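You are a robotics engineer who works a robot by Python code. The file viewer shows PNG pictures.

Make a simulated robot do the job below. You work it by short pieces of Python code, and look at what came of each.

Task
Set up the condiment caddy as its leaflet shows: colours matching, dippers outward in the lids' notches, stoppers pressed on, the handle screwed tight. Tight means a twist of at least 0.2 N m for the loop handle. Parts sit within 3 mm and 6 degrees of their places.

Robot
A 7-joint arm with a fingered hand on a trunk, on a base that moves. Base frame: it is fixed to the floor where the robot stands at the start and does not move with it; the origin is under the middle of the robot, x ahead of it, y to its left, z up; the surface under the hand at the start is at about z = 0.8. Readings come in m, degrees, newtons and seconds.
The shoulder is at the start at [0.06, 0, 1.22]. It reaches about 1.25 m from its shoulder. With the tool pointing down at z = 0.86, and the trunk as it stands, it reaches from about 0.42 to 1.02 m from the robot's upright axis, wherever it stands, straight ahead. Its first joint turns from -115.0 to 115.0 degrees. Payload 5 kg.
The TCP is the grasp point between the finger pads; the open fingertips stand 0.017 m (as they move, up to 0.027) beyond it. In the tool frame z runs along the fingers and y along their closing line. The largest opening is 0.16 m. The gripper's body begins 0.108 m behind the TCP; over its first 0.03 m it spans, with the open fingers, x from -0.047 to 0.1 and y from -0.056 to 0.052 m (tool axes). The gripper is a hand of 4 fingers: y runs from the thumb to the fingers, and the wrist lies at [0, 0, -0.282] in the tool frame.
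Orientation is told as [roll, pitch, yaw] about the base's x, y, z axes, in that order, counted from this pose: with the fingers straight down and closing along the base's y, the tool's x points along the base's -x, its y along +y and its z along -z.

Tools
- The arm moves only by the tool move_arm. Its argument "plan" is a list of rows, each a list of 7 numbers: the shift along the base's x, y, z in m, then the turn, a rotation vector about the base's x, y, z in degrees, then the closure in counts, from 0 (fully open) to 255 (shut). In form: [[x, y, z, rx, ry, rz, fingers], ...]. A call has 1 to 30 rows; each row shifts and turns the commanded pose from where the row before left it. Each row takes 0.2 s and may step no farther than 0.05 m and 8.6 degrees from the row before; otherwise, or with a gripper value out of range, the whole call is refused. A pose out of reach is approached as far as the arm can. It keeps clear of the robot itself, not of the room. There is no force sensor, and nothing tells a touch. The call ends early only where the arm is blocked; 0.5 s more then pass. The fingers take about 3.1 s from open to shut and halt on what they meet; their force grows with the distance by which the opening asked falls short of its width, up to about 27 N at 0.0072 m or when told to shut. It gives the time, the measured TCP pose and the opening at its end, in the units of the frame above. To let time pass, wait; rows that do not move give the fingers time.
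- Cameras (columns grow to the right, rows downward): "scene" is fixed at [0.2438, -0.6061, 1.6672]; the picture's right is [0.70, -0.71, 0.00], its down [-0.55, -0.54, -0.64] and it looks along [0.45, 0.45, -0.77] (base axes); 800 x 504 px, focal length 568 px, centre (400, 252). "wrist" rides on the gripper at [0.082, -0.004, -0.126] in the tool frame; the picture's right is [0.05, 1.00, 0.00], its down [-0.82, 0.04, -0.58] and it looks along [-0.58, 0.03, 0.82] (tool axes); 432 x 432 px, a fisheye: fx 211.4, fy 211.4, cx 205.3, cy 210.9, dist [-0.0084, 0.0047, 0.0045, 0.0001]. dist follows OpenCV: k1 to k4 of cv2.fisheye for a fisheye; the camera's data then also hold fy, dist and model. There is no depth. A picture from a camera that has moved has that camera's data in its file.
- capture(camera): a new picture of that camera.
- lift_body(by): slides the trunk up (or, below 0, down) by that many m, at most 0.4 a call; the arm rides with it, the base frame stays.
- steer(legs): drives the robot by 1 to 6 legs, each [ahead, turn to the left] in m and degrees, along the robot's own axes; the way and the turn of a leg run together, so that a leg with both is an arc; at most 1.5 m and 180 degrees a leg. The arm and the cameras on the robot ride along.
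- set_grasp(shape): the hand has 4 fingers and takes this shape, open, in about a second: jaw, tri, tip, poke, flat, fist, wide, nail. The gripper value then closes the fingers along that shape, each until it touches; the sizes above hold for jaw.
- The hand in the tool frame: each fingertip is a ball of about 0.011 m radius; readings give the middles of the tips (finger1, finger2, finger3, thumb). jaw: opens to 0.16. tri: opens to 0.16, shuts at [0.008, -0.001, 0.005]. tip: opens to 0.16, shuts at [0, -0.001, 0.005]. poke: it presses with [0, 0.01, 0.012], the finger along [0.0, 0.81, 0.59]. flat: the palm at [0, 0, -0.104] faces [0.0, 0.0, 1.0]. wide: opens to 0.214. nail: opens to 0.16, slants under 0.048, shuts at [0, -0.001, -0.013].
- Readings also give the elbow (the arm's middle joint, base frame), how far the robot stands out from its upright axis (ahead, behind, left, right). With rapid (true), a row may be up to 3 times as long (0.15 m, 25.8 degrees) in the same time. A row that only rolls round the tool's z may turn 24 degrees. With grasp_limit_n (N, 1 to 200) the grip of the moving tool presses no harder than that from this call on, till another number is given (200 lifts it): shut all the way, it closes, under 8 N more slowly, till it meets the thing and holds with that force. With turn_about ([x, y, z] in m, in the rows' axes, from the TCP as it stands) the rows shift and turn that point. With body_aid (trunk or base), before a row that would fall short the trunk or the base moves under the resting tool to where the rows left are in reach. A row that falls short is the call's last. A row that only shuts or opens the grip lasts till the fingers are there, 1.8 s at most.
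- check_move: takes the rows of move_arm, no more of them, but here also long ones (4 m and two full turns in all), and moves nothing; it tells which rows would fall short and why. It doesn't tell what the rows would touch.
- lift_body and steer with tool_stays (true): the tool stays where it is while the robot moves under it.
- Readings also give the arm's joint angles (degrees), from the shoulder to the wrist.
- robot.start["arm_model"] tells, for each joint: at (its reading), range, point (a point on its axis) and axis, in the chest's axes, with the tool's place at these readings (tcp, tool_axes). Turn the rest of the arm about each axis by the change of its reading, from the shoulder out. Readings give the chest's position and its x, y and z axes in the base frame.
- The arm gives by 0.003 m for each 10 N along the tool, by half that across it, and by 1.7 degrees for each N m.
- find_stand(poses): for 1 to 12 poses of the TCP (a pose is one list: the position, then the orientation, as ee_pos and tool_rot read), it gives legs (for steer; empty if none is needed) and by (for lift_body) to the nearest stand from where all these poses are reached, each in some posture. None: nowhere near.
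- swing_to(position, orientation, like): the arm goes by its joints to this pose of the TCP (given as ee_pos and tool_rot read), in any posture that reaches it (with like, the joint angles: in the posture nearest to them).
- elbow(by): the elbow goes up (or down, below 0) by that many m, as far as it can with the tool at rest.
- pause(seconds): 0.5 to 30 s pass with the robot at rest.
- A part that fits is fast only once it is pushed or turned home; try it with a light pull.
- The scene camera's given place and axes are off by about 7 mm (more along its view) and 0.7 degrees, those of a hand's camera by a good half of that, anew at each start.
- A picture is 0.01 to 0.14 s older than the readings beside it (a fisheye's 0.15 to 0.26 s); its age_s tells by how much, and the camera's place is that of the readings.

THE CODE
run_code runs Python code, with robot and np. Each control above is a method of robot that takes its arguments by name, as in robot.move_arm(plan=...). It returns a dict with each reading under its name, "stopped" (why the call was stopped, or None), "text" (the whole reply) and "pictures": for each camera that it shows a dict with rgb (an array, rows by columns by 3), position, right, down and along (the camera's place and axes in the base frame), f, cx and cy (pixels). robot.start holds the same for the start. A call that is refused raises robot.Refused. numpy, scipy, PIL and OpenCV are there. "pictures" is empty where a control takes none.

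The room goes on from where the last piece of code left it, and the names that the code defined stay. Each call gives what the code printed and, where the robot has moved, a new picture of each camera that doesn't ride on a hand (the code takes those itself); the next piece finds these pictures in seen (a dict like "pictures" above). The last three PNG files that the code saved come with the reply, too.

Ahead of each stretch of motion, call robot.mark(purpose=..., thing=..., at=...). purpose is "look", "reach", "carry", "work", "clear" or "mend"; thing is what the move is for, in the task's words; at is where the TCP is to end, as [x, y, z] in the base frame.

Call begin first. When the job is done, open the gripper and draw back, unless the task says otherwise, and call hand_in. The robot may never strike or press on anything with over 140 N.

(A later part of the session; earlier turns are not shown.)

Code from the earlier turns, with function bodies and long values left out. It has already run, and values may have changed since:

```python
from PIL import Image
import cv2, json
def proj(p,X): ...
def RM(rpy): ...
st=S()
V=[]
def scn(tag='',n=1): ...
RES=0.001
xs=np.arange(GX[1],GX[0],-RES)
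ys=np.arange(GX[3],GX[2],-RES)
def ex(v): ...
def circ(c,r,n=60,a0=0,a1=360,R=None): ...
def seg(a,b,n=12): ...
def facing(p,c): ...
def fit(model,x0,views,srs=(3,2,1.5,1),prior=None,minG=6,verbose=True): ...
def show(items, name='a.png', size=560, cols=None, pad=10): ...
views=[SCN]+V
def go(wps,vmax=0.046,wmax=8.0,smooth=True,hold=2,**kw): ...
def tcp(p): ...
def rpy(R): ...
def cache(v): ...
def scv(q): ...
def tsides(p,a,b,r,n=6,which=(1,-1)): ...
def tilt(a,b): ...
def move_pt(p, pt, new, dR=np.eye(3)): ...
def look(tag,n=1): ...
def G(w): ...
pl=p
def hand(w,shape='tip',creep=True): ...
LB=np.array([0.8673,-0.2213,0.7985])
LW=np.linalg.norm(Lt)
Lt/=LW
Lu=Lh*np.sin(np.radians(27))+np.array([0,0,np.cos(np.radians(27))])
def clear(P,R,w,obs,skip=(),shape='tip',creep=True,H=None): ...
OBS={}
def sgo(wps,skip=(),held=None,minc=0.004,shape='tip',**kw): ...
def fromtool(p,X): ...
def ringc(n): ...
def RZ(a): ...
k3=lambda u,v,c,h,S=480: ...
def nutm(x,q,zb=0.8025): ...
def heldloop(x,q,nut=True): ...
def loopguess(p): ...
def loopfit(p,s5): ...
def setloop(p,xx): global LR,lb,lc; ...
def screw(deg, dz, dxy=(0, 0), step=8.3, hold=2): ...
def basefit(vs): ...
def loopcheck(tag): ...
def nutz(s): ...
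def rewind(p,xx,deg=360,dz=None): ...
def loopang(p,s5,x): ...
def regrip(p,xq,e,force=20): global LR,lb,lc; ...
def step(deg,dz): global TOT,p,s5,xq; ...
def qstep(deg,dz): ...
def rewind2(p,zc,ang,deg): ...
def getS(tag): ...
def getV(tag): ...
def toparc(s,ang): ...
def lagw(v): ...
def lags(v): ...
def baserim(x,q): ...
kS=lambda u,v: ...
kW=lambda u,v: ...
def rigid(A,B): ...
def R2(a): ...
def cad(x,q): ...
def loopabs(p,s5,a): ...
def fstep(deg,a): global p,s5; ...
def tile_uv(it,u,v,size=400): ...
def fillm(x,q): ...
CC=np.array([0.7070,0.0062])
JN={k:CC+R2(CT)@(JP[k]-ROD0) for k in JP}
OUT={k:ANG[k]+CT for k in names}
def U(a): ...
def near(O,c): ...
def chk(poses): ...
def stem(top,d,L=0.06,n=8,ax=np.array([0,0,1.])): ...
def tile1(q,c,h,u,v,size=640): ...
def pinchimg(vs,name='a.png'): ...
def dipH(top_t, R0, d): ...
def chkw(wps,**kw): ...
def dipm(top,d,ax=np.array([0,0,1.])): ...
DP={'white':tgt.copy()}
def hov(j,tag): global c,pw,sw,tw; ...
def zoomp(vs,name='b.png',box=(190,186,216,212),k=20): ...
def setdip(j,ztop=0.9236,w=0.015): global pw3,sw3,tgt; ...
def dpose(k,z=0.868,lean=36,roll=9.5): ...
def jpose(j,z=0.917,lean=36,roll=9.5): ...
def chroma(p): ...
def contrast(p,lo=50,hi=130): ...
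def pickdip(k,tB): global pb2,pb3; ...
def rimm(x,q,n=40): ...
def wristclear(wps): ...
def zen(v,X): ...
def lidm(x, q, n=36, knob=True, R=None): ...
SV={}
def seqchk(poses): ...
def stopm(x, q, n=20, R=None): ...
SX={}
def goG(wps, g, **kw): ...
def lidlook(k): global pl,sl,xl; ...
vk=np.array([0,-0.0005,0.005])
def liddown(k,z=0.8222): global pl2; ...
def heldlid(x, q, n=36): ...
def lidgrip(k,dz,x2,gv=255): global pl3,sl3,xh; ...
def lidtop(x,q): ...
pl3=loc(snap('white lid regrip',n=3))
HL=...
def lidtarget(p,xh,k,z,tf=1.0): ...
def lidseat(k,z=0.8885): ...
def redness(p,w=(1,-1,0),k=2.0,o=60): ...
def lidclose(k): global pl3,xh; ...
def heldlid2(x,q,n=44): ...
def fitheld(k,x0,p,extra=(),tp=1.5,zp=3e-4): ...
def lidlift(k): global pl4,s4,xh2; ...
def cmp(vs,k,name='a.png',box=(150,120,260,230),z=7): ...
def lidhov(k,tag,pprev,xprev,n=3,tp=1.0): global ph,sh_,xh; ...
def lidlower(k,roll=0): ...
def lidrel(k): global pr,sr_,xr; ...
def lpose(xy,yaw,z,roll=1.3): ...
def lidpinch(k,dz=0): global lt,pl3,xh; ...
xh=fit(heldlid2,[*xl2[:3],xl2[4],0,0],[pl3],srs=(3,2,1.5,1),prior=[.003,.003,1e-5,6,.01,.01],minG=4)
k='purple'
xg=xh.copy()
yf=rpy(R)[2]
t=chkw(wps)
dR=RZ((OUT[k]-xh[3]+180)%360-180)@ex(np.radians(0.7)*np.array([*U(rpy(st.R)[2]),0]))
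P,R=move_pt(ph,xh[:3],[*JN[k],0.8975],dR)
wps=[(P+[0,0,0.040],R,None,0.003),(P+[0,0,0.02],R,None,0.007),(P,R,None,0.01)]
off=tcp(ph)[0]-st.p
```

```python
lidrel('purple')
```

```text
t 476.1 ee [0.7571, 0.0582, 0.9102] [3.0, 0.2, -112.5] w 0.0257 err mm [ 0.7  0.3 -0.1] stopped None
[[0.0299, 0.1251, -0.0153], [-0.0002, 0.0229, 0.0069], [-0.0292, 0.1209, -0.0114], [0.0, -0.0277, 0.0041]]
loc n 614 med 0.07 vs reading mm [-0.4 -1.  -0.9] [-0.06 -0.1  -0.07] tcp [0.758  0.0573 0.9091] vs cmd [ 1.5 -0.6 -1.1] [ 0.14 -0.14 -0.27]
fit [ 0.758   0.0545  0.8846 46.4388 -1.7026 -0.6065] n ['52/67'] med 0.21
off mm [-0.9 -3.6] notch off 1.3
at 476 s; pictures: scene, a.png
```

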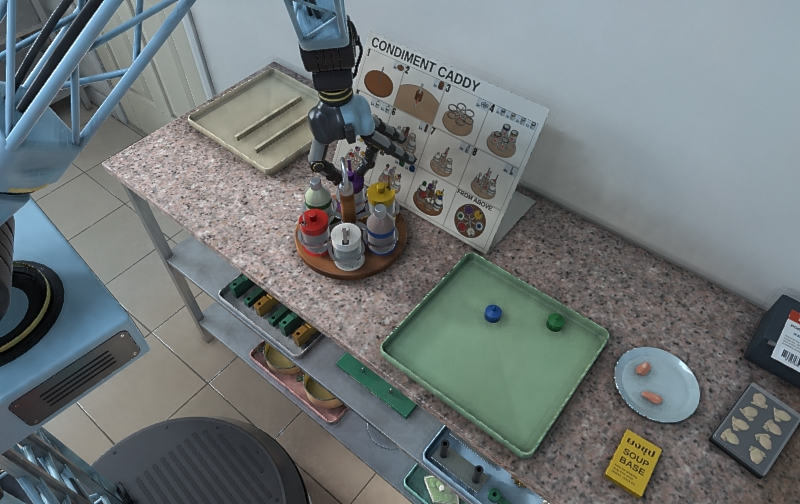

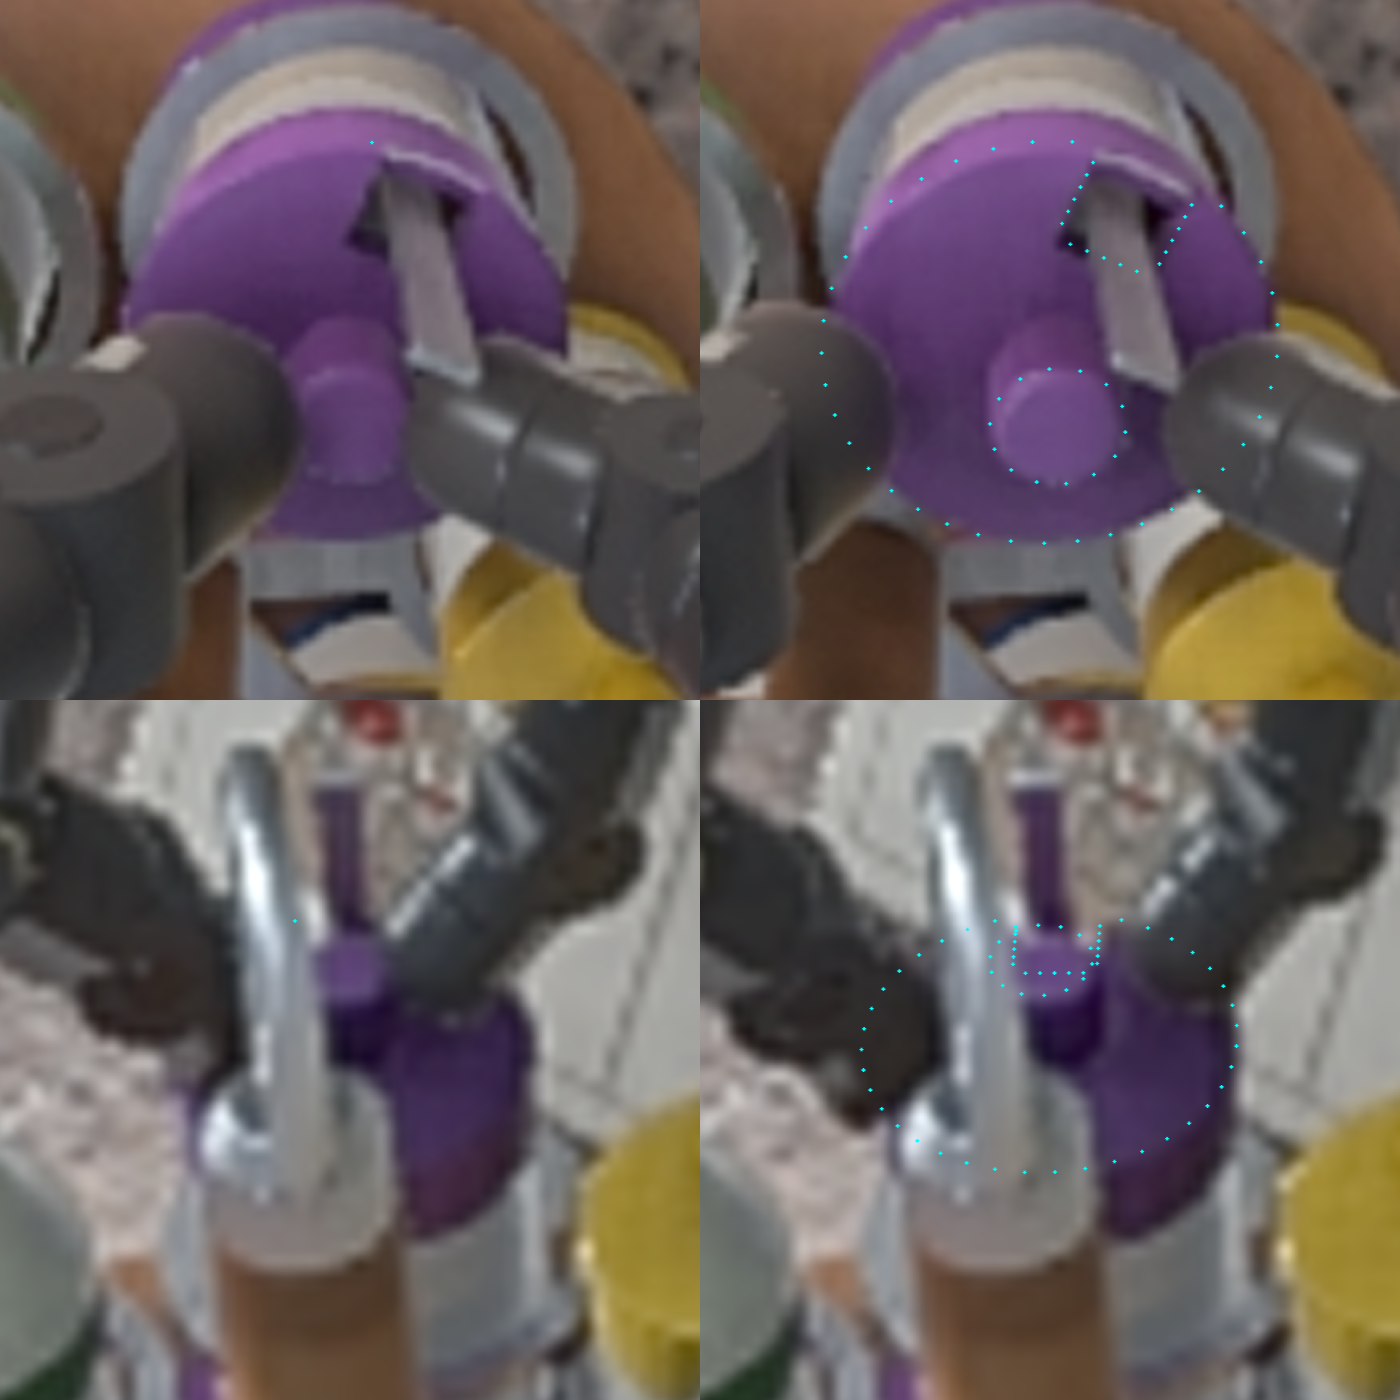

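```python
sN=scv(scn('lids on',n=12))
def neckm(x,q,n=14):
    c=np.array(x[:3]); f=facing(q,c)
    return np.vstack([circ(c,x[3],2*n),tsides(q,c-[0,0,0.004],c-[0,0,0.013],x[4],4)]) if zen(q,c)[1]>25 else circ(c,x[3],2*n)
for n in ('blue','green'):
    X=np.array([*JN[n],0.921]); L=[]
    for i in range(136,len(V)):
        v=V[i]; d,z,a=zen(v,X)
        if d<0.25 and np.hypot(*(a-[205,211]))<200 and 10<a[1]<325: L.append(i)
    SV[n]=L; print(n,L)
show([(V[i],circ([*JN['blue'],0.921],0.0105,12),np.array([*JN['blue'],0.915]),26) for i in SV['blue']],'a.png',220,cols=8)
show([(V[i],circ([*JN['green'],0.921],0.0105,12),np.array([*JN['green'],0.915]),26) for i in SV['green']],'b.png',220,cols=8)
```

```text
blue [138, 139, 140, 141, 145, 146, 147, 148, 149, 154, 155, 156, 157, 161, 162, 163, 164, 173, 174, 175, 176, 183, 184, 185, 186, 190, 191, 192, 193, 199, 200, 201]
green [138, 139, 140, 145, 146, 147, 148, 149, 154, 155, 156, 157, 161, 162, 163, 164, 174, 175, 176, 183, 184, 185, 186, 190, 191, 192, 193, 198, 199, 200, 201]
at 476 s; pictures: a.png, b.png
```

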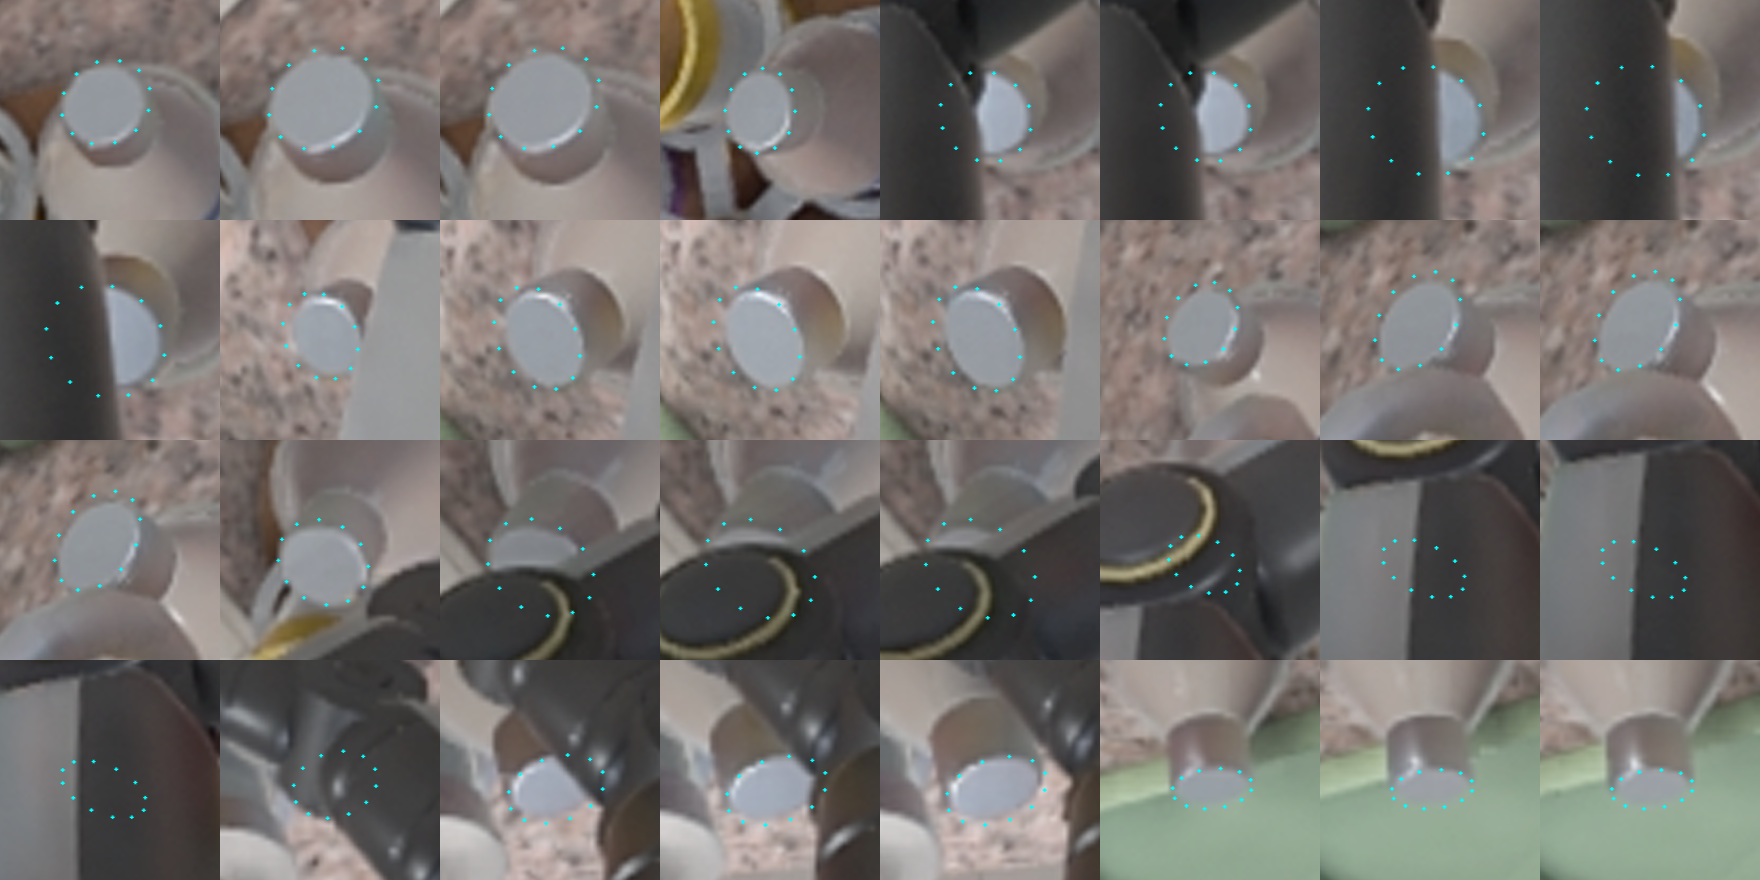

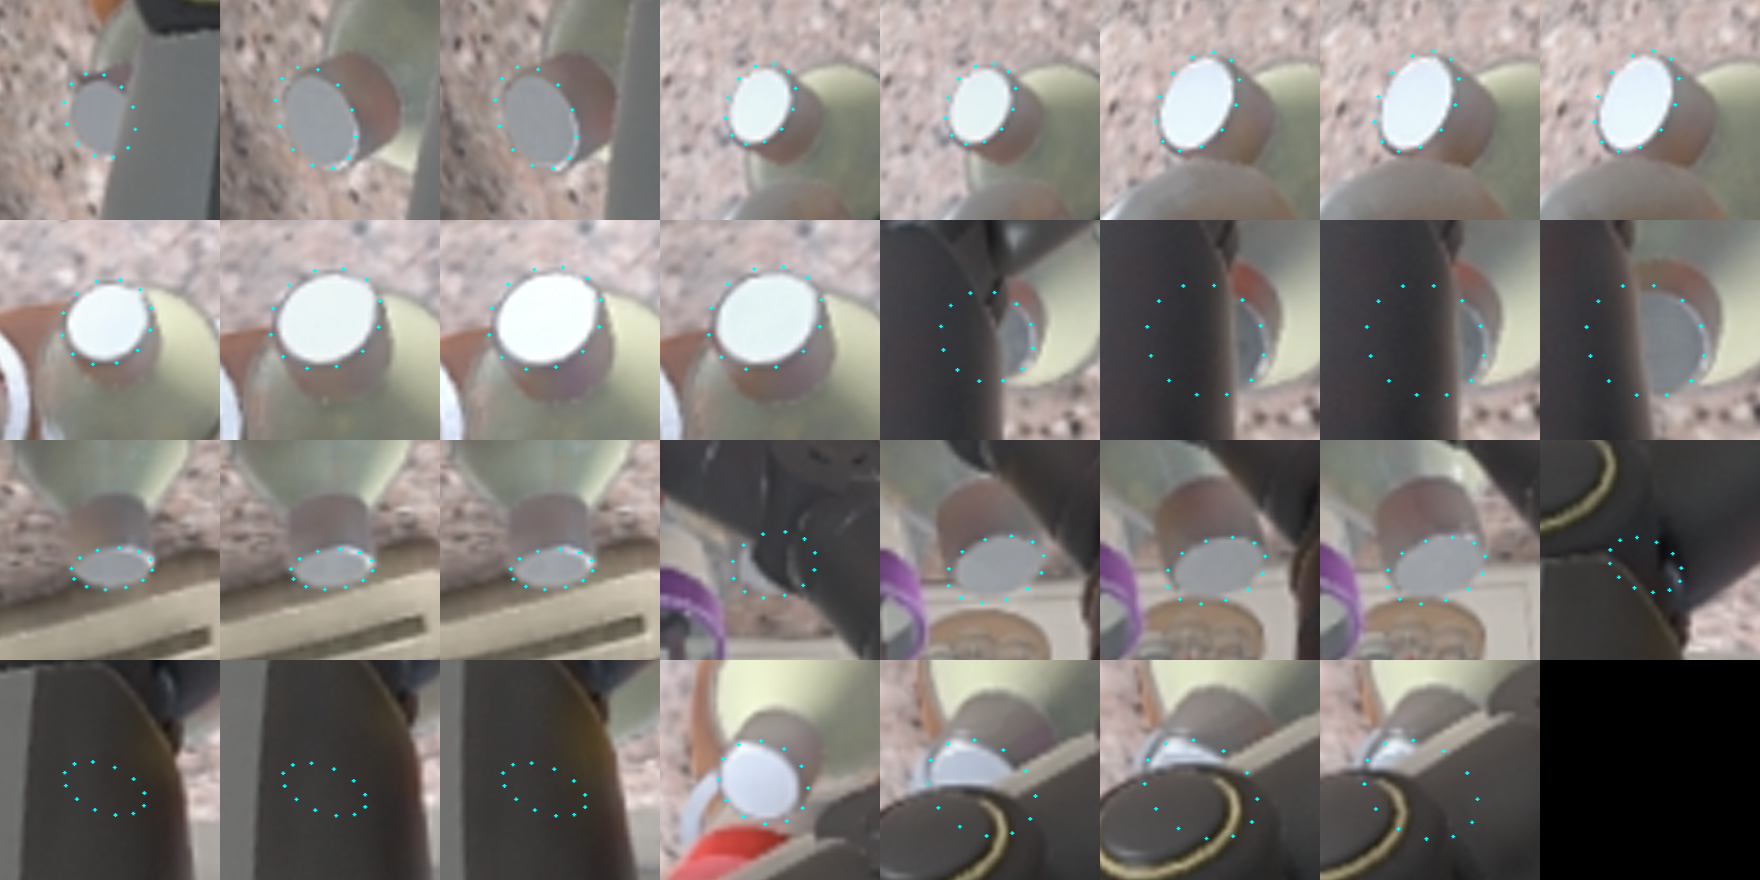

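```python
def neckm(x,q,n=14):
    c=np.array(x[:3]); f=facing(q,c)
    return np.vstack([circ(c,x[3],2*n),circ(c-[0,0,x[5]],x[4],n,f-60,f+60),tsides(q,c-[0,0,0.003],c-[0,0,0.012],x[4],5)])
NV={'blue':[138,139,141,155,157,161,162,173,193,199,201],'green':[139,146,147,154,155,157,174,184,186,198]}
NX={}; it=[]
for n in NV:
    NX[n]=fit(neckm,[*JN[n],0.9205,0.0097,0.0108,0.016],[V[i] for i in NV[n]]+[sN],srs=(2,1.5,1),prior=[.003,.003,.002,.001,.001,.003]); print(((NX[n][:2]-JN[n])*1e3).round(1))
    it+=[(v,neckm(NX[n],v),np.array([*JN[n],0.913]),26 if v is not sN else 14) for v in [V[NV[n][1]],V[NV[n][4]],V[NV[n][-2]],V[NV[n][-1]],sN]]
show(it,'a.png',380,cols=5)
O3={m:v for m,v in OBS.items()}
for n in ('blue','green'):
    print(n,OUT[n])
    for rel in range(-270,90,15):
        y=OUT[n]+rel; R=RM([2,0,y]); res=[]
        for w,z in ((0.027,0.9215),(0.042,0.9215),(0.027,0.95),(0.006,0.934)):
            P=np.array([*JN[n],z])-R@vk; res.append(clear(P,R,w,near(O3,P),skip=(n+'bot',)))
        b=min(res)
        if b[0]>0.006: print('  rel',rel,'yaw',round((y+270)%360-270),[float(round(r[0]*1e3,1)) for r in res],b[1])
    print(' pick',[(y,int(clear(*lpose(SX[n],y,0.8175,2),0.042,near(OBS,SX[n]),skip=('stop '+n,))[0]*1e3)) for y in range(-270,91,20)])
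print([ (i,V[i]['tag']) for i in (138,145,154,155)])
ims=[]
for v in (V[138],V[155],V[145]):
    us=np.linspace(0.0,LW,900); vs_=np.linspace(0.135,0.0,290); X=LB+us[None,::-1,None]*Lt+vs_[:,None,None]*Lu
    m=proj(v,X).astype(np.float32); ims.append(cv2.resize(cv2.remap(v['rgb'],m[...,0],m[...,1],cv2.INTER_CUBIC),None,fx=1.8,fy=1.8,interpolation=cv2.INTER_CUBIC))
Image.fromarray(np.vstack(ims)).save('b.png')
```

```text
fit [ 0.7258 -0.0643  0.9203  0.0097  0.0109  0.0154] n ['44/52', '48/52', '49/52', '43/52', '38/52', '50/52', '37/52', '44/52', '50/52', '42/52', '36/52', '49/52'] med 0.3
[0.3 0.8]
fit [0.6888 0.0771 0.9201 0.0092 0.011  0.0157] n ['50/52', '52/52', '49/52', '47/52', '45/52', '51/52', '38/52', '43/52', '49/52', '45/52', '51/52'] med 0.27
[-0.4  0.4]
blue 285.15000000000003
  rel -195 yaw -270 [13.0, 13.0, 27.5, 16.8] spare-dip white
  rel -165 yaw -240 [15.1, 15.1, 29.6, 19.6] spare-dip white
  rel -150 yaw -225 [24.6, 20.2, 39.0, 34.3] thumb-on yellow
  rel -135 yaw -210 [23.5, 21.1, 27.2, 27.5] thumb-on yellow
  rel -120 yaw -195 [11.7, 10.1, 11.9, 14.1] thumb-loop
  rel -30 yaw -105 [19.8, 19.5, 20.5, 18.1] thumb-loop
  rel -15 yaw -90 [14.6, 14.6, 28.7, 19.0] spare-dip yellow
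  rel 15 yaw -60 [12.0, 12.0, 26.2, 15.5] spare-dip yellow
 pick [(-270, 65), (-250, 78), (-230, 84), (-210, 56), (-190, 25), (-170, -7), (-150, 0), (-130, -8), (-110, 8), (-90, 42), (-70, 29), (-50, 38), (-30, 30), (-10, 58), (10, 47), (30, 40), (50, 43), (70, 52), (90, 65)]
green 105.14999999999999
  rel -195 yaw -90 [13.2, 13.2, 27.0, 16.7] spare-dip purple
  rel -165 yaw -60 [14.9, 14.9, 29.0, 19.4] spare-dip purple
  rel -150 yaw -45 [23.8, 19.7, 38.0, 33.3] thumb-on red
  rel -135 yaw -30 [22.4, 20.6, 26.2, 26.5] thumb-on red
  rel -120 yaw -15 [10.7, 9.1, 10.9, 13.0] thumb-loop
  rel -30 yaw 75 [19.7, 18.9, 19.7, 17.8] thumb-loop
  rel -15 yaw -270 [13.8, 13.8, 28.1, 18.2] spare-dip red
  rel 15 yaw -240 [13.6, 13.6, 27.2, 17.0] spare-dip red
 pick [(-270, 42), (-250, 70), (-230, 85), (-210, 71), (-190, 58), (-170, 47), (-150, 40), (-130, 43), (-110, 52), (-90, 65), (-70, 78), (-50, 82), (-30, 56), (-10, 25), (10, -7), (30, 0), (50, -8), (70, 8), (90, 42)]
[(138, 'A hover white'), (145, 'B hover yellow'), (154, 'D hover purple'), (155, 'D low purple')]
at 476 s; pictures: a.png, b.png
```

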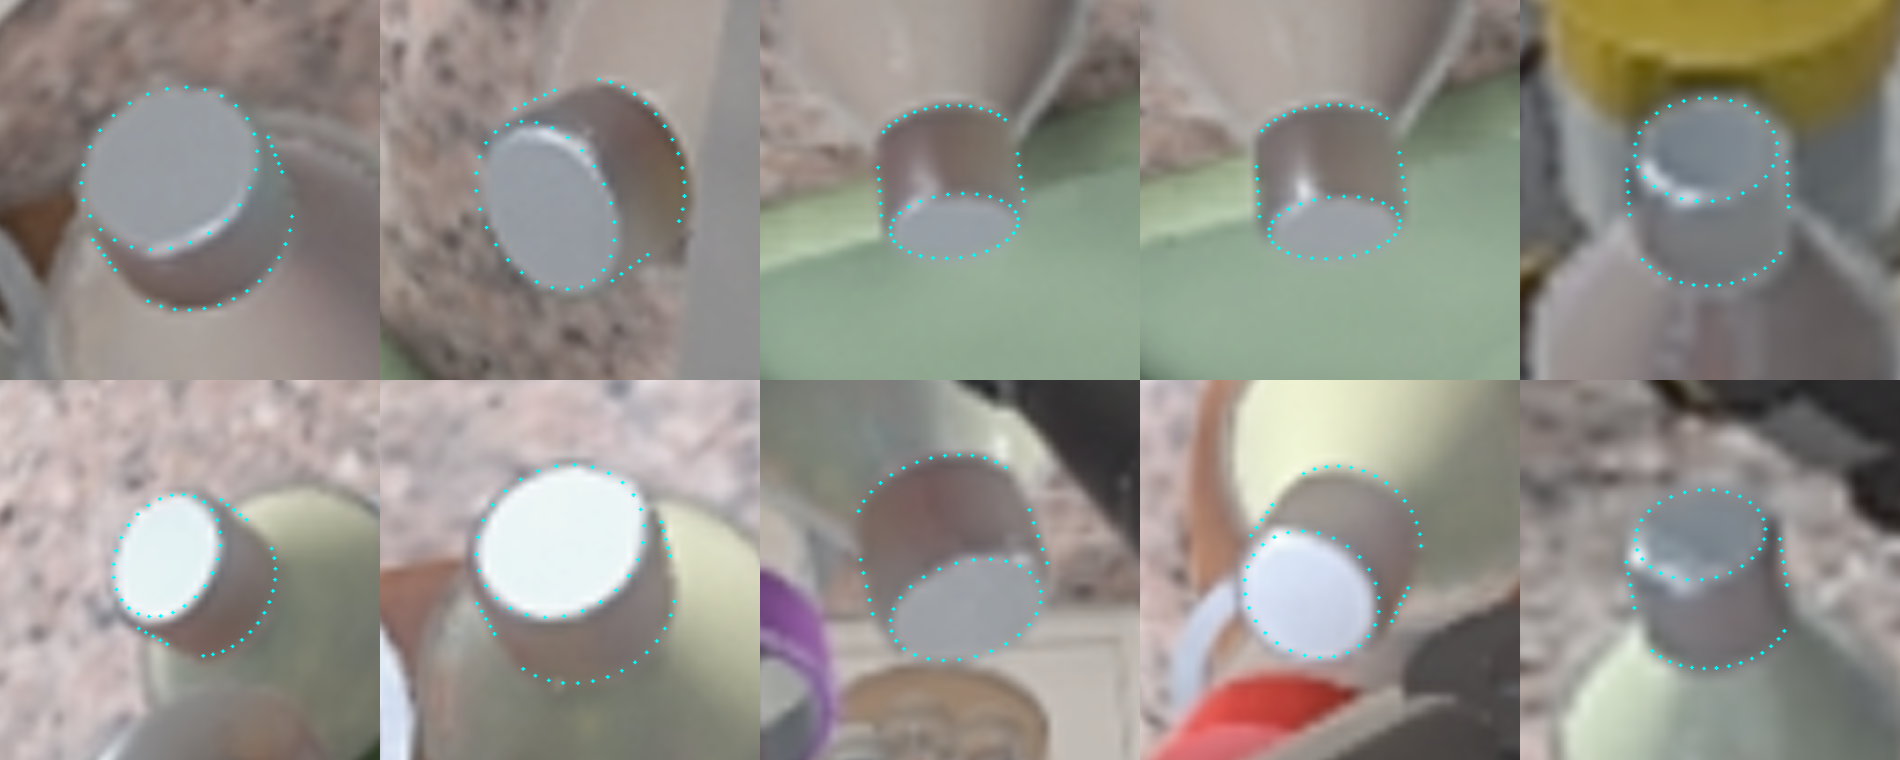

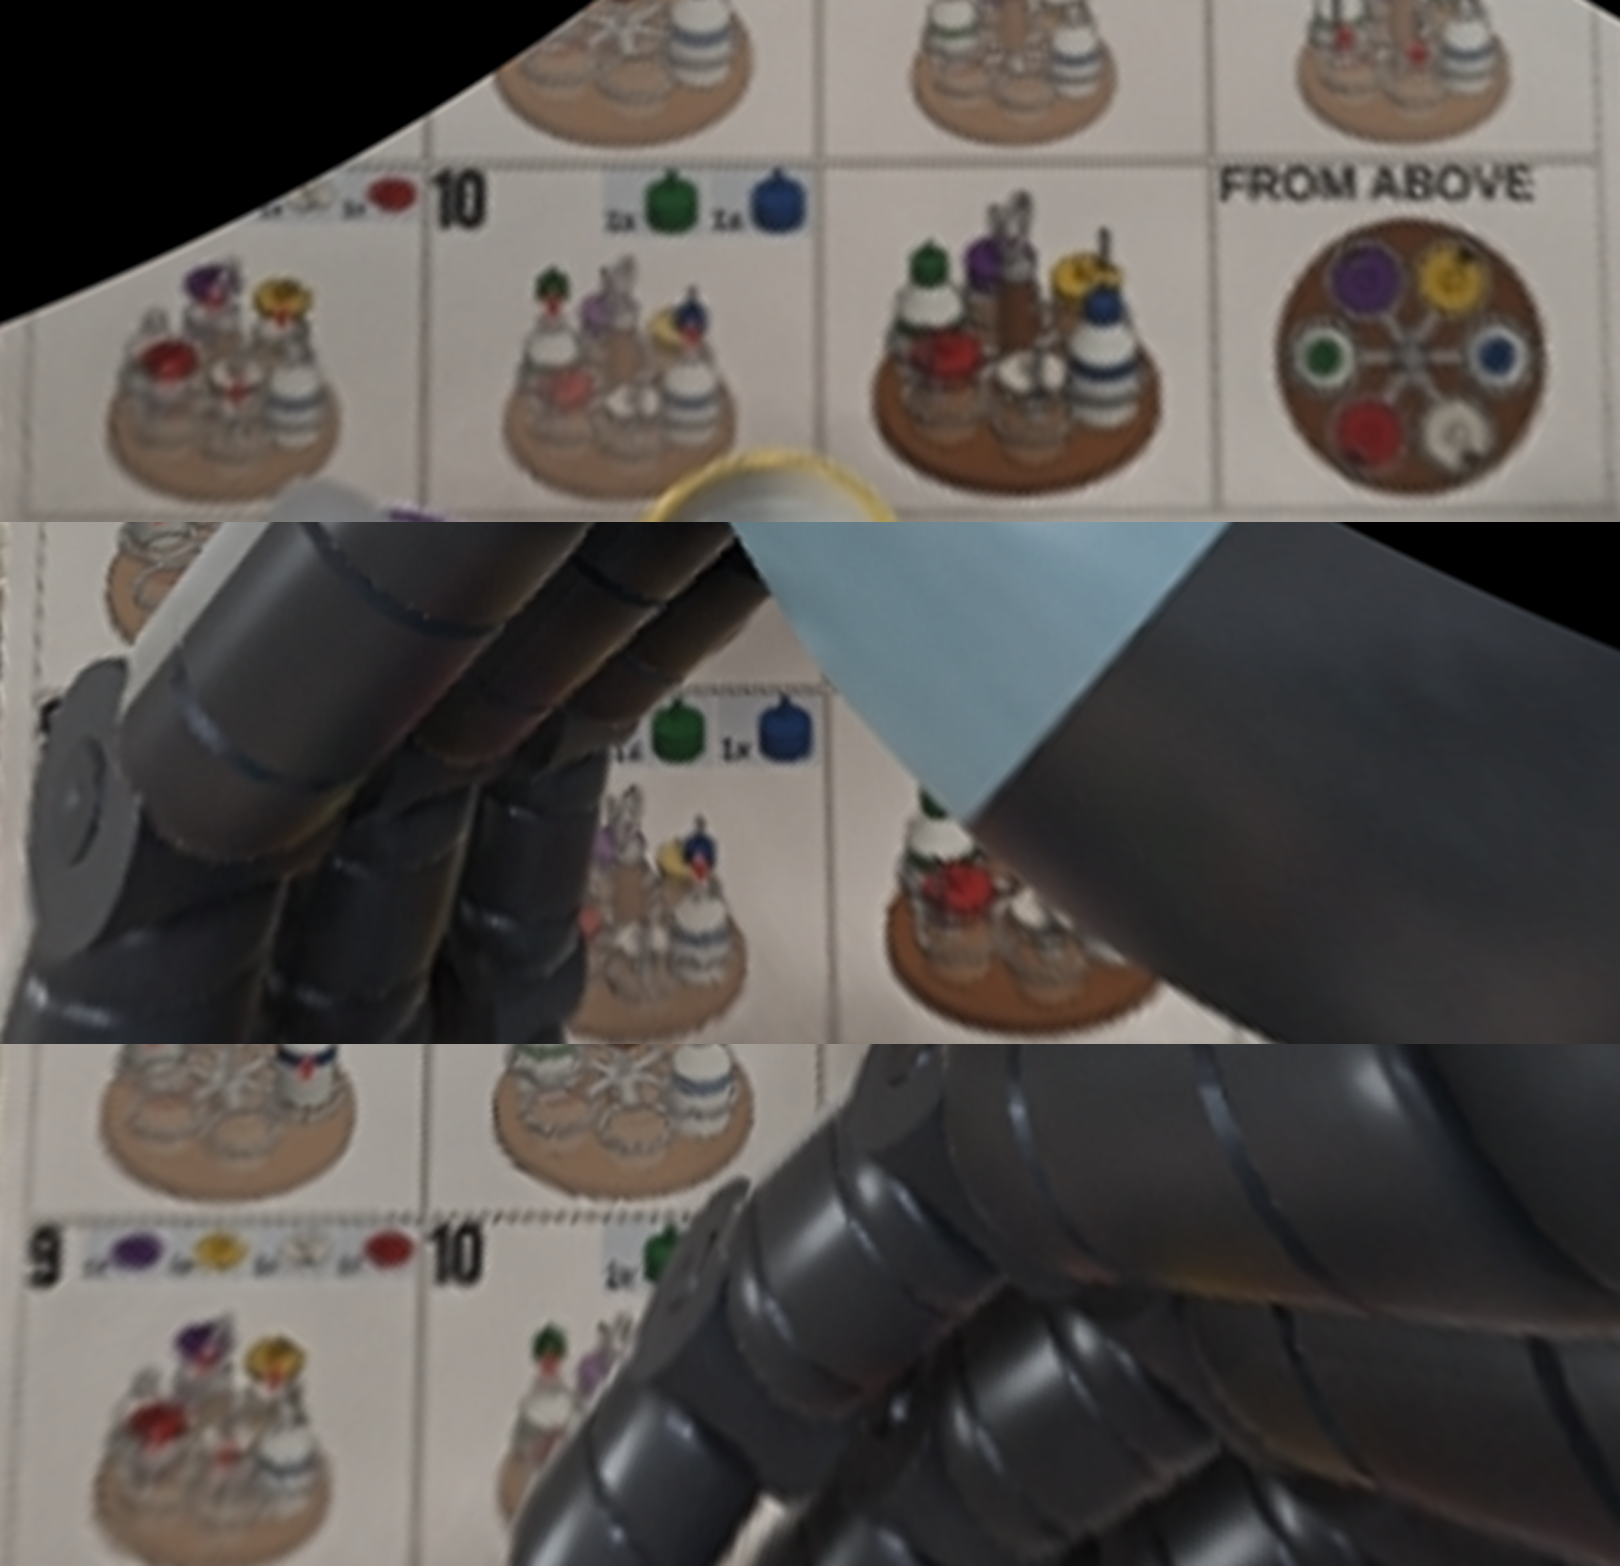

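```python
for n in NX: JN[n]=NX[n][:2].copy()
def rimm(x,q):
    # centre, angle, half sizes (mid of rim), z
    c=np.array([x[0],x[1],x[5]]); a=np.array([*U(x[2]),0]); b=np.array([*U(x[2]+90),0]); L=[]
    for s in (1,-1):
        L.append(seg(c+s*a*x[3]-b*(x[4]-0.02),c+s*a*x[3]+b*(x[4]-0.02),14)); L.append(seg(c+s*b*x[4]-a*(x[3]-0.02),c+s*b*x[4]+a*(x[3]-0.02),14))
    return np.vstack(L)
TR=np.array([0.7085,-0.3635,5.5,0.1445,0.1495,0.819])
show([(sN,rimm(TR,sN),np.array([0.7085,-0.3635,0.819]),120),(V[151],rimm(TR,sN),np.array([0.83,-0.44,0.819]),110),(V[24],rimm(TR,sN),np.array([0.82,-0.35,0.819]),120),(V[137],rimm(TR,sN),np.array([0.65,-0.3,0.819]),130)],'a.png',750)
```

```text
at 476 s; pictures: a.png
```

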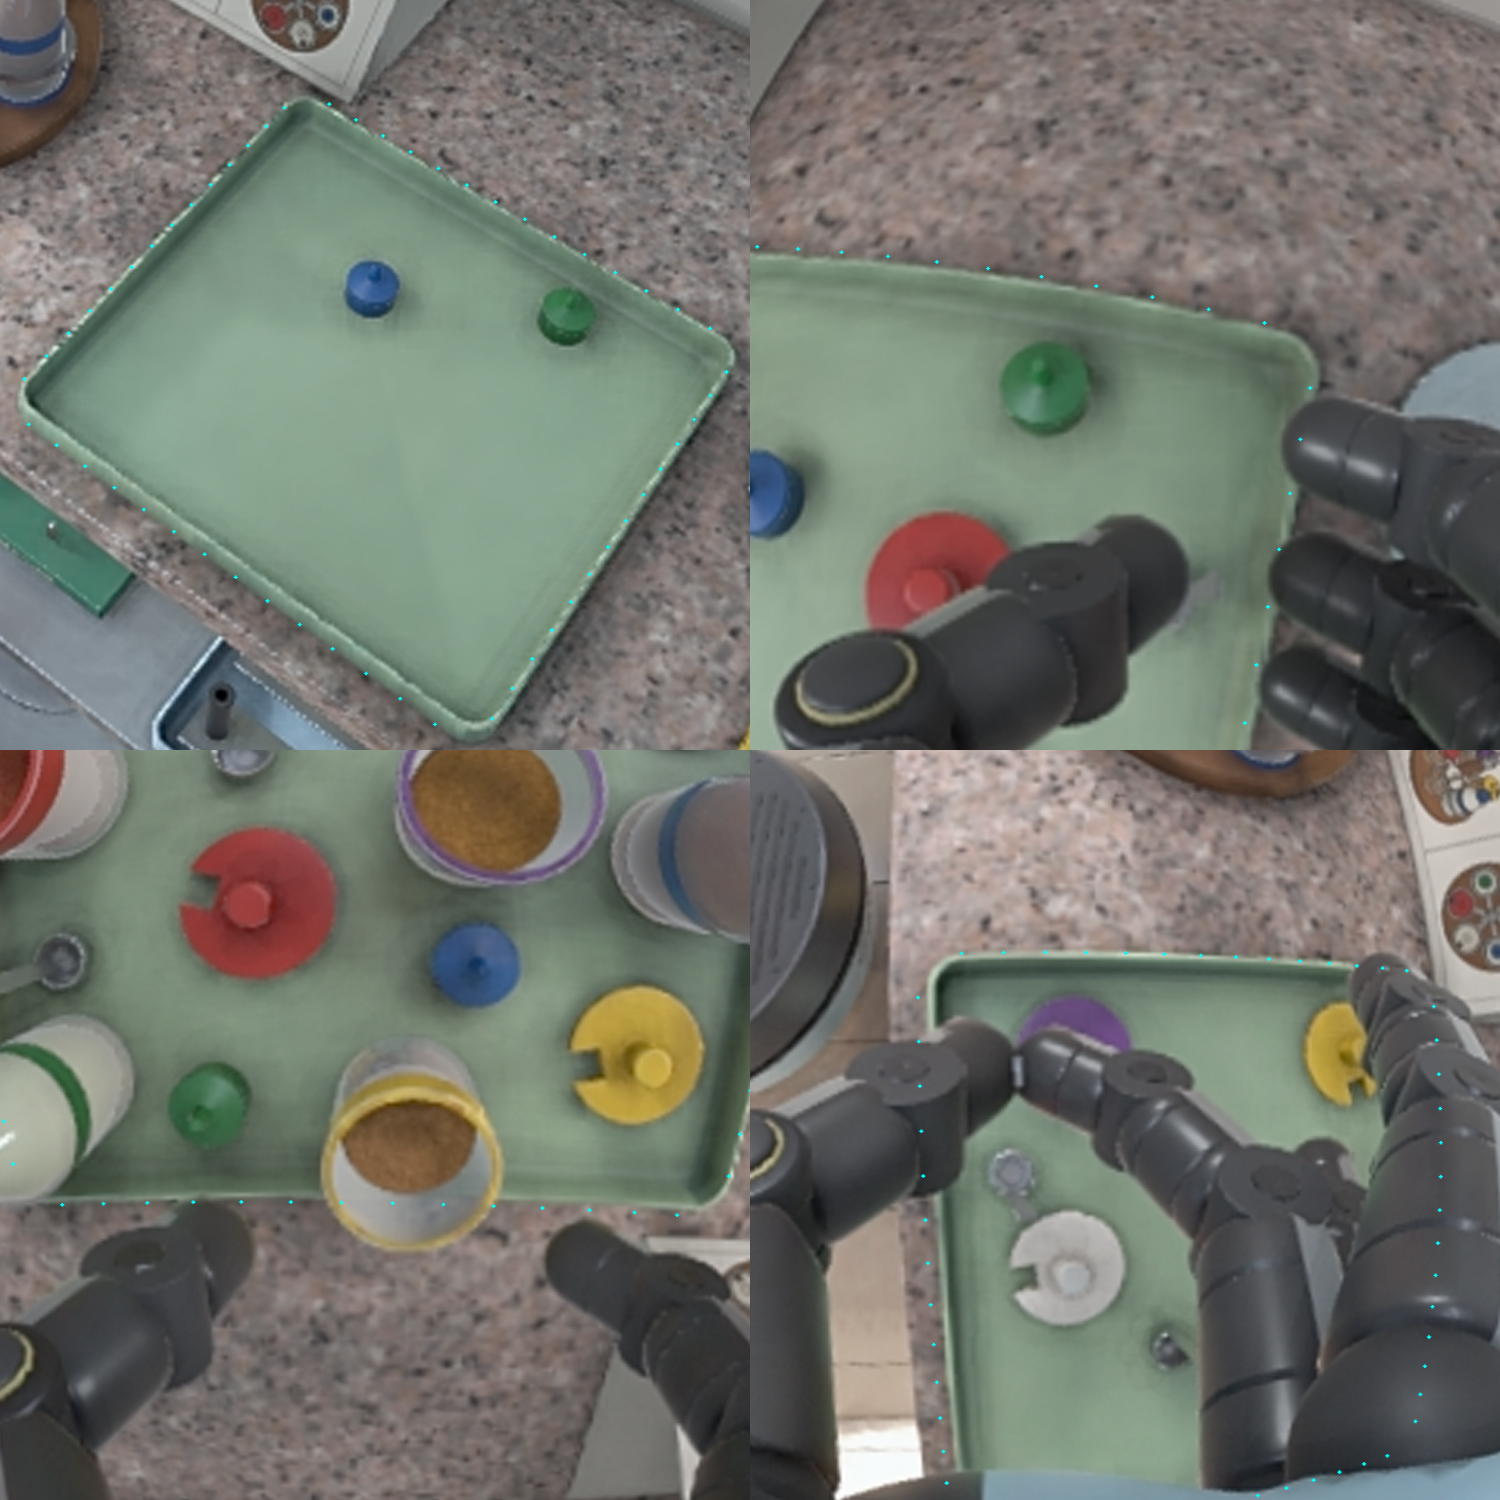

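```python
TR=np.array([0.7095,-0.3635,5.5,0.1395,0.1495,0.819])
def rimclear(P,R,w,creep=True):
    best=(1,'')
    for part,A in hand(w,'tip',creep).items():
        X=P+A[:,:3]@R.T; D=(X[:,:2]-TR[:2])@R2(TR[2]); q=np.abs(D)-TR[3:5]
        sd=np.linalg.norm(np.maximum(q,0),axis=1)+np.minimum(q.max(1),0); a=np.abs(sd)-0.003; b=X[:,2]-TR[5]
        d=(np.where((a>0)&(b>0),np.hypot(a,b),np.maximum(a,b))-A[:,3]).min()
        if d<best[0]: best=(d,part)
    return best
for n in ('green','blue'):
    print(n)
    for y in range(-270,61,10):
        P,R=lpose(SX[n],y,0.8178,2); a=rimclear(P,R,0.039); a2=rimclear(P,R,0.039,False); o='stop blue' if n=='green' else 'stop green'
        b=clear(P,R,0.039,{o:OBS[o]})
        if min(a[0],1)>0.002: print('  ',y,'rim',round(a[0]*1e3,1),a[1],'uncrept',round(a2[0]*1e3,1),'other',round(b[0]*1e3,1),b[1])
```

```text
green
   -20 rim 5.9 finger uncrept 5.9 other 42.6 spare-stop blue
   -10 rim 7.0 spare uncrept 11.6 other 25.8 spare-stop blue
   20 rim 11.2 thumb uncrept 11.2 other -8.4 spare-stop blue
   30 rim 5.8 thumb uncrept 5.8 other 0.4 spare-stop blue
blue
   -270 rim 34.6 thumb uncrept 34.6 other 65.4 thumb-stop green
   -260 rim 34.6 thumb uncrept 34.6 other 72.1 thumb-stop green
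   -250 rim 35.6 thumb uncrept 35.6 other 78.9 thumb-stop green
   -240 rim 37.7 thumb uncrept 37.7 other 85.6 thumb-stop green
   -230 rim 40.8 thumb uncrept 40.8 other 84.6 spare-stop green
   -220 rim 44.9 thumb uncrept 44.9 other 70.7 spare-stop green
   -210 rim 49.8 thumb uncrept 49.8 other 56.6 spare-stop green
   -200 rim 50.8 spare uncrept 50.8 other 42.6 spare-stop green
   -190 rim 48.3 spare uncrept 48.3 other 25.8 spare-stop green
   -180 rim 49.5 spare uncrept 49.5 other 8.5 spare-stop green
   -170 rim 38.0 spare uncrept 40.3 other -7.1 spare-stop green
   -160 rim 22.5 spare uncrept 22.8 other -8.4 spare-stop green
   -150 rim 8.7 spare uncrept 11.8 other 0.4 spare-stop green
   0 rim 2.8 spare uncrept 10.9 other 53.4 thumb-stop green
   10 rim 3.2 spare uncrept 11.1 other 48.8 thumb-stop green
   40 rim 5.0 spare uncrept 10.8 other 40.6 thumb-stop green
   50 rim 10.7 spare uncrept 10.7 other 43.9 thumb-stop green
   60 rim 15.1 spare uncrept 15.1 other 48.8 thumb-stop green
at 476 s; pictures: none, as the robot has not moved
```

```python
n='blue'; PH,RH=lpose(SX[n],-190,0.842,2)
w1=[(st.p+[0,0,0.04],None,None,0.02),(st.p+[0.028,-0.02,0.062],RM([2.5,0,-117]),G(0.032)),(np.array([0.80,-0.08,0.975]),RM([2,0,-142]),G(0.04)),(PH+[0.008,0.05,0.045],RM([2,0,-185]),None),(PH+[-0.001,0.002,0.001],RH,None,0.025)]
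t=chkw(w1+[(PH-[0,0,0.025],RH,None)]); assert 'every' in t
robot.mark(purpose='reach',thing='blue stopper',at=[float(x) for x in lpose(SX[n],-190,0.8172,2)[0]])
sgo(w1,skip=('on purple','purple'),minc=0.006)
print(st.last['fingertips'],st.last['joint angles'])
def capm(x,q,n=16):
    # centre of the shoulder circle, tilt a, tilt b
    R=tilt(x[3],x[4]); c=np.array(x[:3]); f=facing(q,c); ax=R[:,2]; w=50 if q.get('model') else 75
    L=[circ(c,0.0146,n,f+180-w,f+180+w,R),circ(c,0.0146,n,f-w,f+w,R),circ(c-ax*0.0158,0.0146,n,f-w-10,f+w+10,R)]
    return np.vstack(L)
def capaxis(x): ax=tilt(x[3],x[4])[:,2]; return np.array([[*(np.array(x[:3])+ax*h),0,0,1] for h in (0.005,0.010,0.015)])
def stoplook(n,tag):
    global pl,sl,xs
    pl,sl=look(tag,3)
    xs=fit(capm,[*SX[n][:2],0.8178,0,0],[pl],srs=(2,1.5,1),prior=[.003,.003,1e-5,.01,.01],minG=3); print('shift',((xs[:2]-SX[n][:2])*1e3).round(1),'pinch-cap',((fromtool(pl,vk)[:2]-xs[:2])*1e3).round(1),fromtool(pl,vk)[2])
    show([(pl,np.vstack([capm(xs,pl),capaxis(xs)]),xs[:3],42),(pl,capm(xs,pl)[:1],xs[:3],42)],'a.png',640)
stoplook(n,'blue stopper hover')
s=scv(scn('purple lid on',n=10)); C=np.vstack([heldlid([*JN[j],0.890,OUT[j],0,0],s) for j in DP])
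show([(s,C,np.array([*CC,0.89]),58),(s,C[:1],np.array([*CC,0.89]),58)],'b.png',800)
```

```text
21 every row is in reach
min clearance (np.float64(0.0088), 'thumb-greenbot', array([0.756, 0.058, 0.913]))
t 480.3 ee [0.7564, -0.3221, 0.8486] [1.6, 0.0, 169.8] w 0.0376 err mm [ 0.9 -0.7  0.6] stopped None
[[0.0299, 0.1251, -0.0153], [-0.0004, 0.0299, 0.007], [-0.0303, 0.1241, -0.014], [-0.0006, -0.0323, 0.0054]] [43.2, 52.3, 21.3, 100.2, -34.2, 33.8, 99.6]
loc n 168 med 0.06 vs reading mm [ 0.6 -2.1 -1.7] [0.02 0.06 0.07] tcp [ 0.757  -0.3242  0.8461] vs cmd [ 1.5 -2.8 -1.9] [ 0.45  0.02 -0.19]
fit [ 0.7562 -0.323   0.8178 -0.0001 -0.0004] n ['48/48'] med 0.13
shift [-0.4  0.1] pinch-cap [ 0.9 -0.9] 0.841121586162536
at 480 s; pictures: scene, a.png, b.png
```

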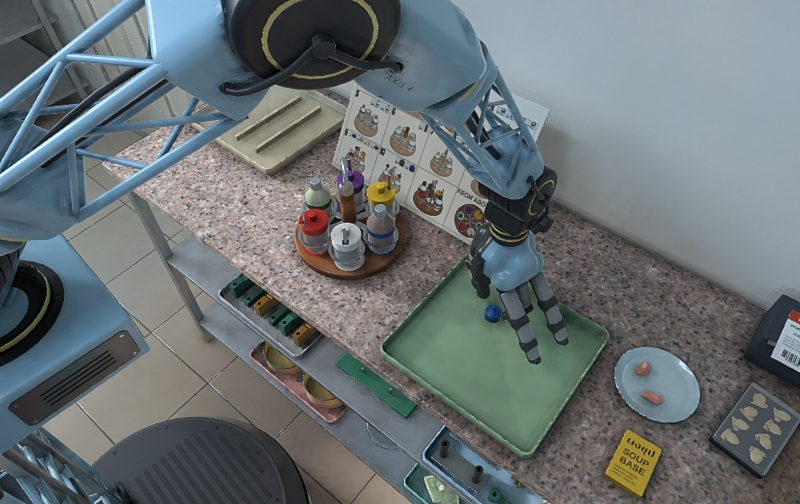

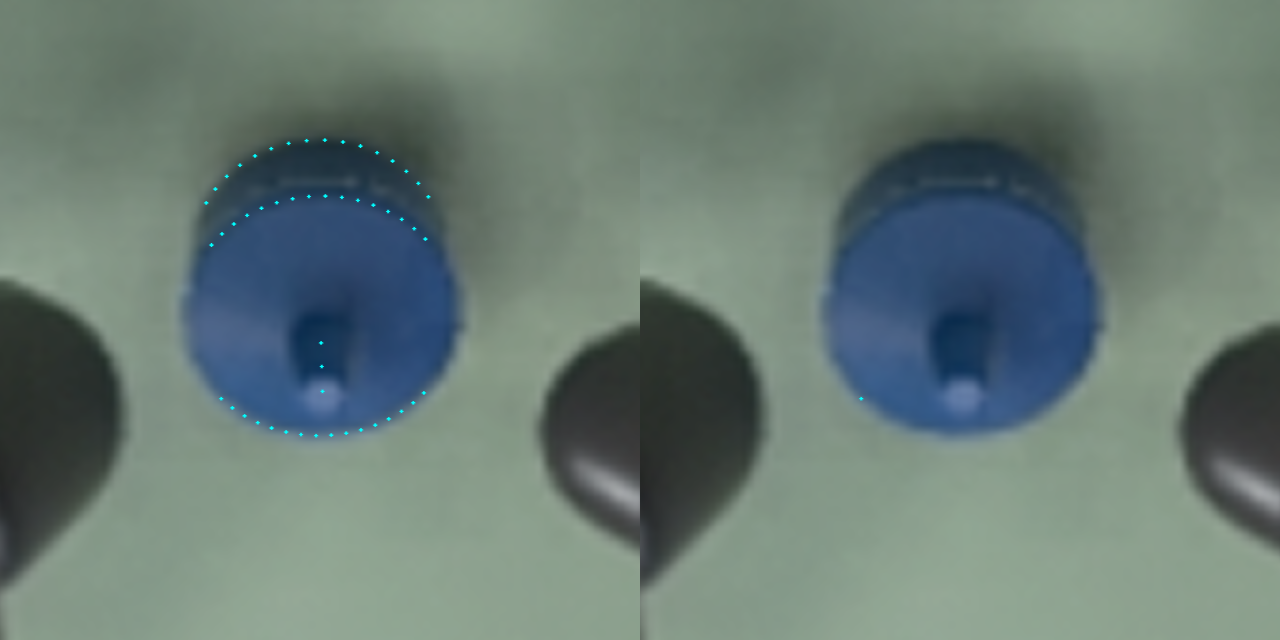

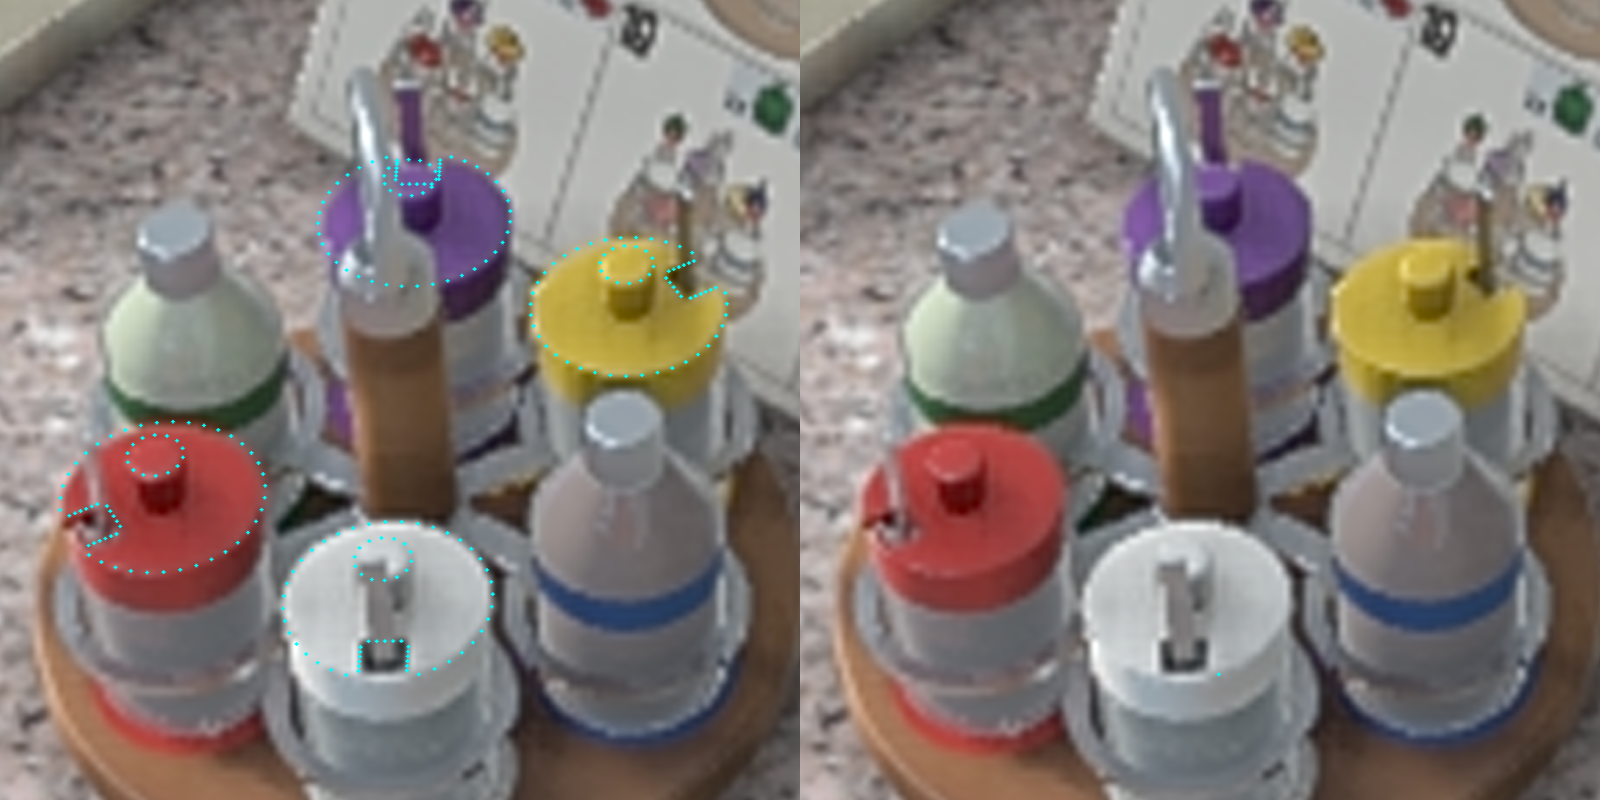

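```python
def stopdown(n,z=0.8166):
    P,R=move_pt(pl,fromtool(pl,vk),[xs[0],xs[1],z]); print(P-st.p)
    robot.mark(purpose='reach',thing=n+' stopper',at=[float(x) for x in P])
    go([(P+[0,0,0.010],R,None,0.012),(P,R,None,0.007)]); stoplook(n,n+' stopper down'); print([fromtool(pl,t)[2].round(4) for t in st.last['fingertips']])
stopdown('blue')
```

```text
[-0.0009  0.0009 -0.0245]
t 482.0 ee [0.7551, -0.3218, 0.8228] [1.6, -0.1, 169.7] w 0.0384 err mm [ 0.5 -1.3 -0.7] stopped None
Traceback (most recent call last):
  File "code25", line 24, in look
    p=loc(snap(tag,n=n)); return p,scv(scn(tag,n=2))
  File "code25", line 12, in loc
    m=match(views[i],p,cache(views[i]),op,sr=sr,step=8 if op[1].sum()<20000 else 14)
  File "code16", line 22, in match
    def match(p,q,op=None,oq=None,sr=10,h=11,step=16,thr=0.75): return _m(p,q,op,oq,sr,h,step,thr)
                                                                       ~~^^^^^^^^^^^^^^^^^^^^^^^^^
  File "code9", line 53, in match
    out.append([xs[i],ys[j],xs[i]-(k-sr+d[0])*RES,ys[j]-(l-sr+d[1])*RES])
                ~~^^^
IndexError: index 169 is out of bounds for axis 0 with size 5
at 482 s; pictures: scene
```

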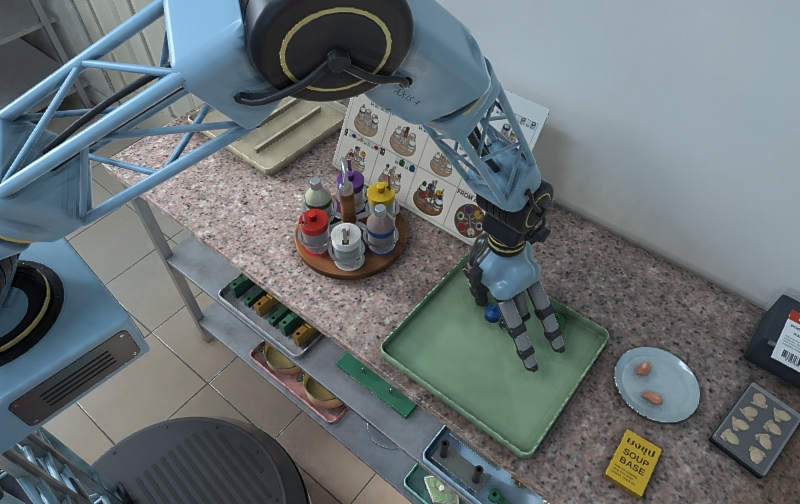

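```python
xc=xs.copy()
print(RES,len(ys),ys[:2],ys[-1]); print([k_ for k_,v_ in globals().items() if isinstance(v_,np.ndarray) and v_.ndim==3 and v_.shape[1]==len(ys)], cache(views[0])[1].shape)
```

```text
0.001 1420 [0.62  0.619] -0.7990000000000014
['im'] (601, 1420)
at 482 s; pictures: none, as the robot has not moved
```

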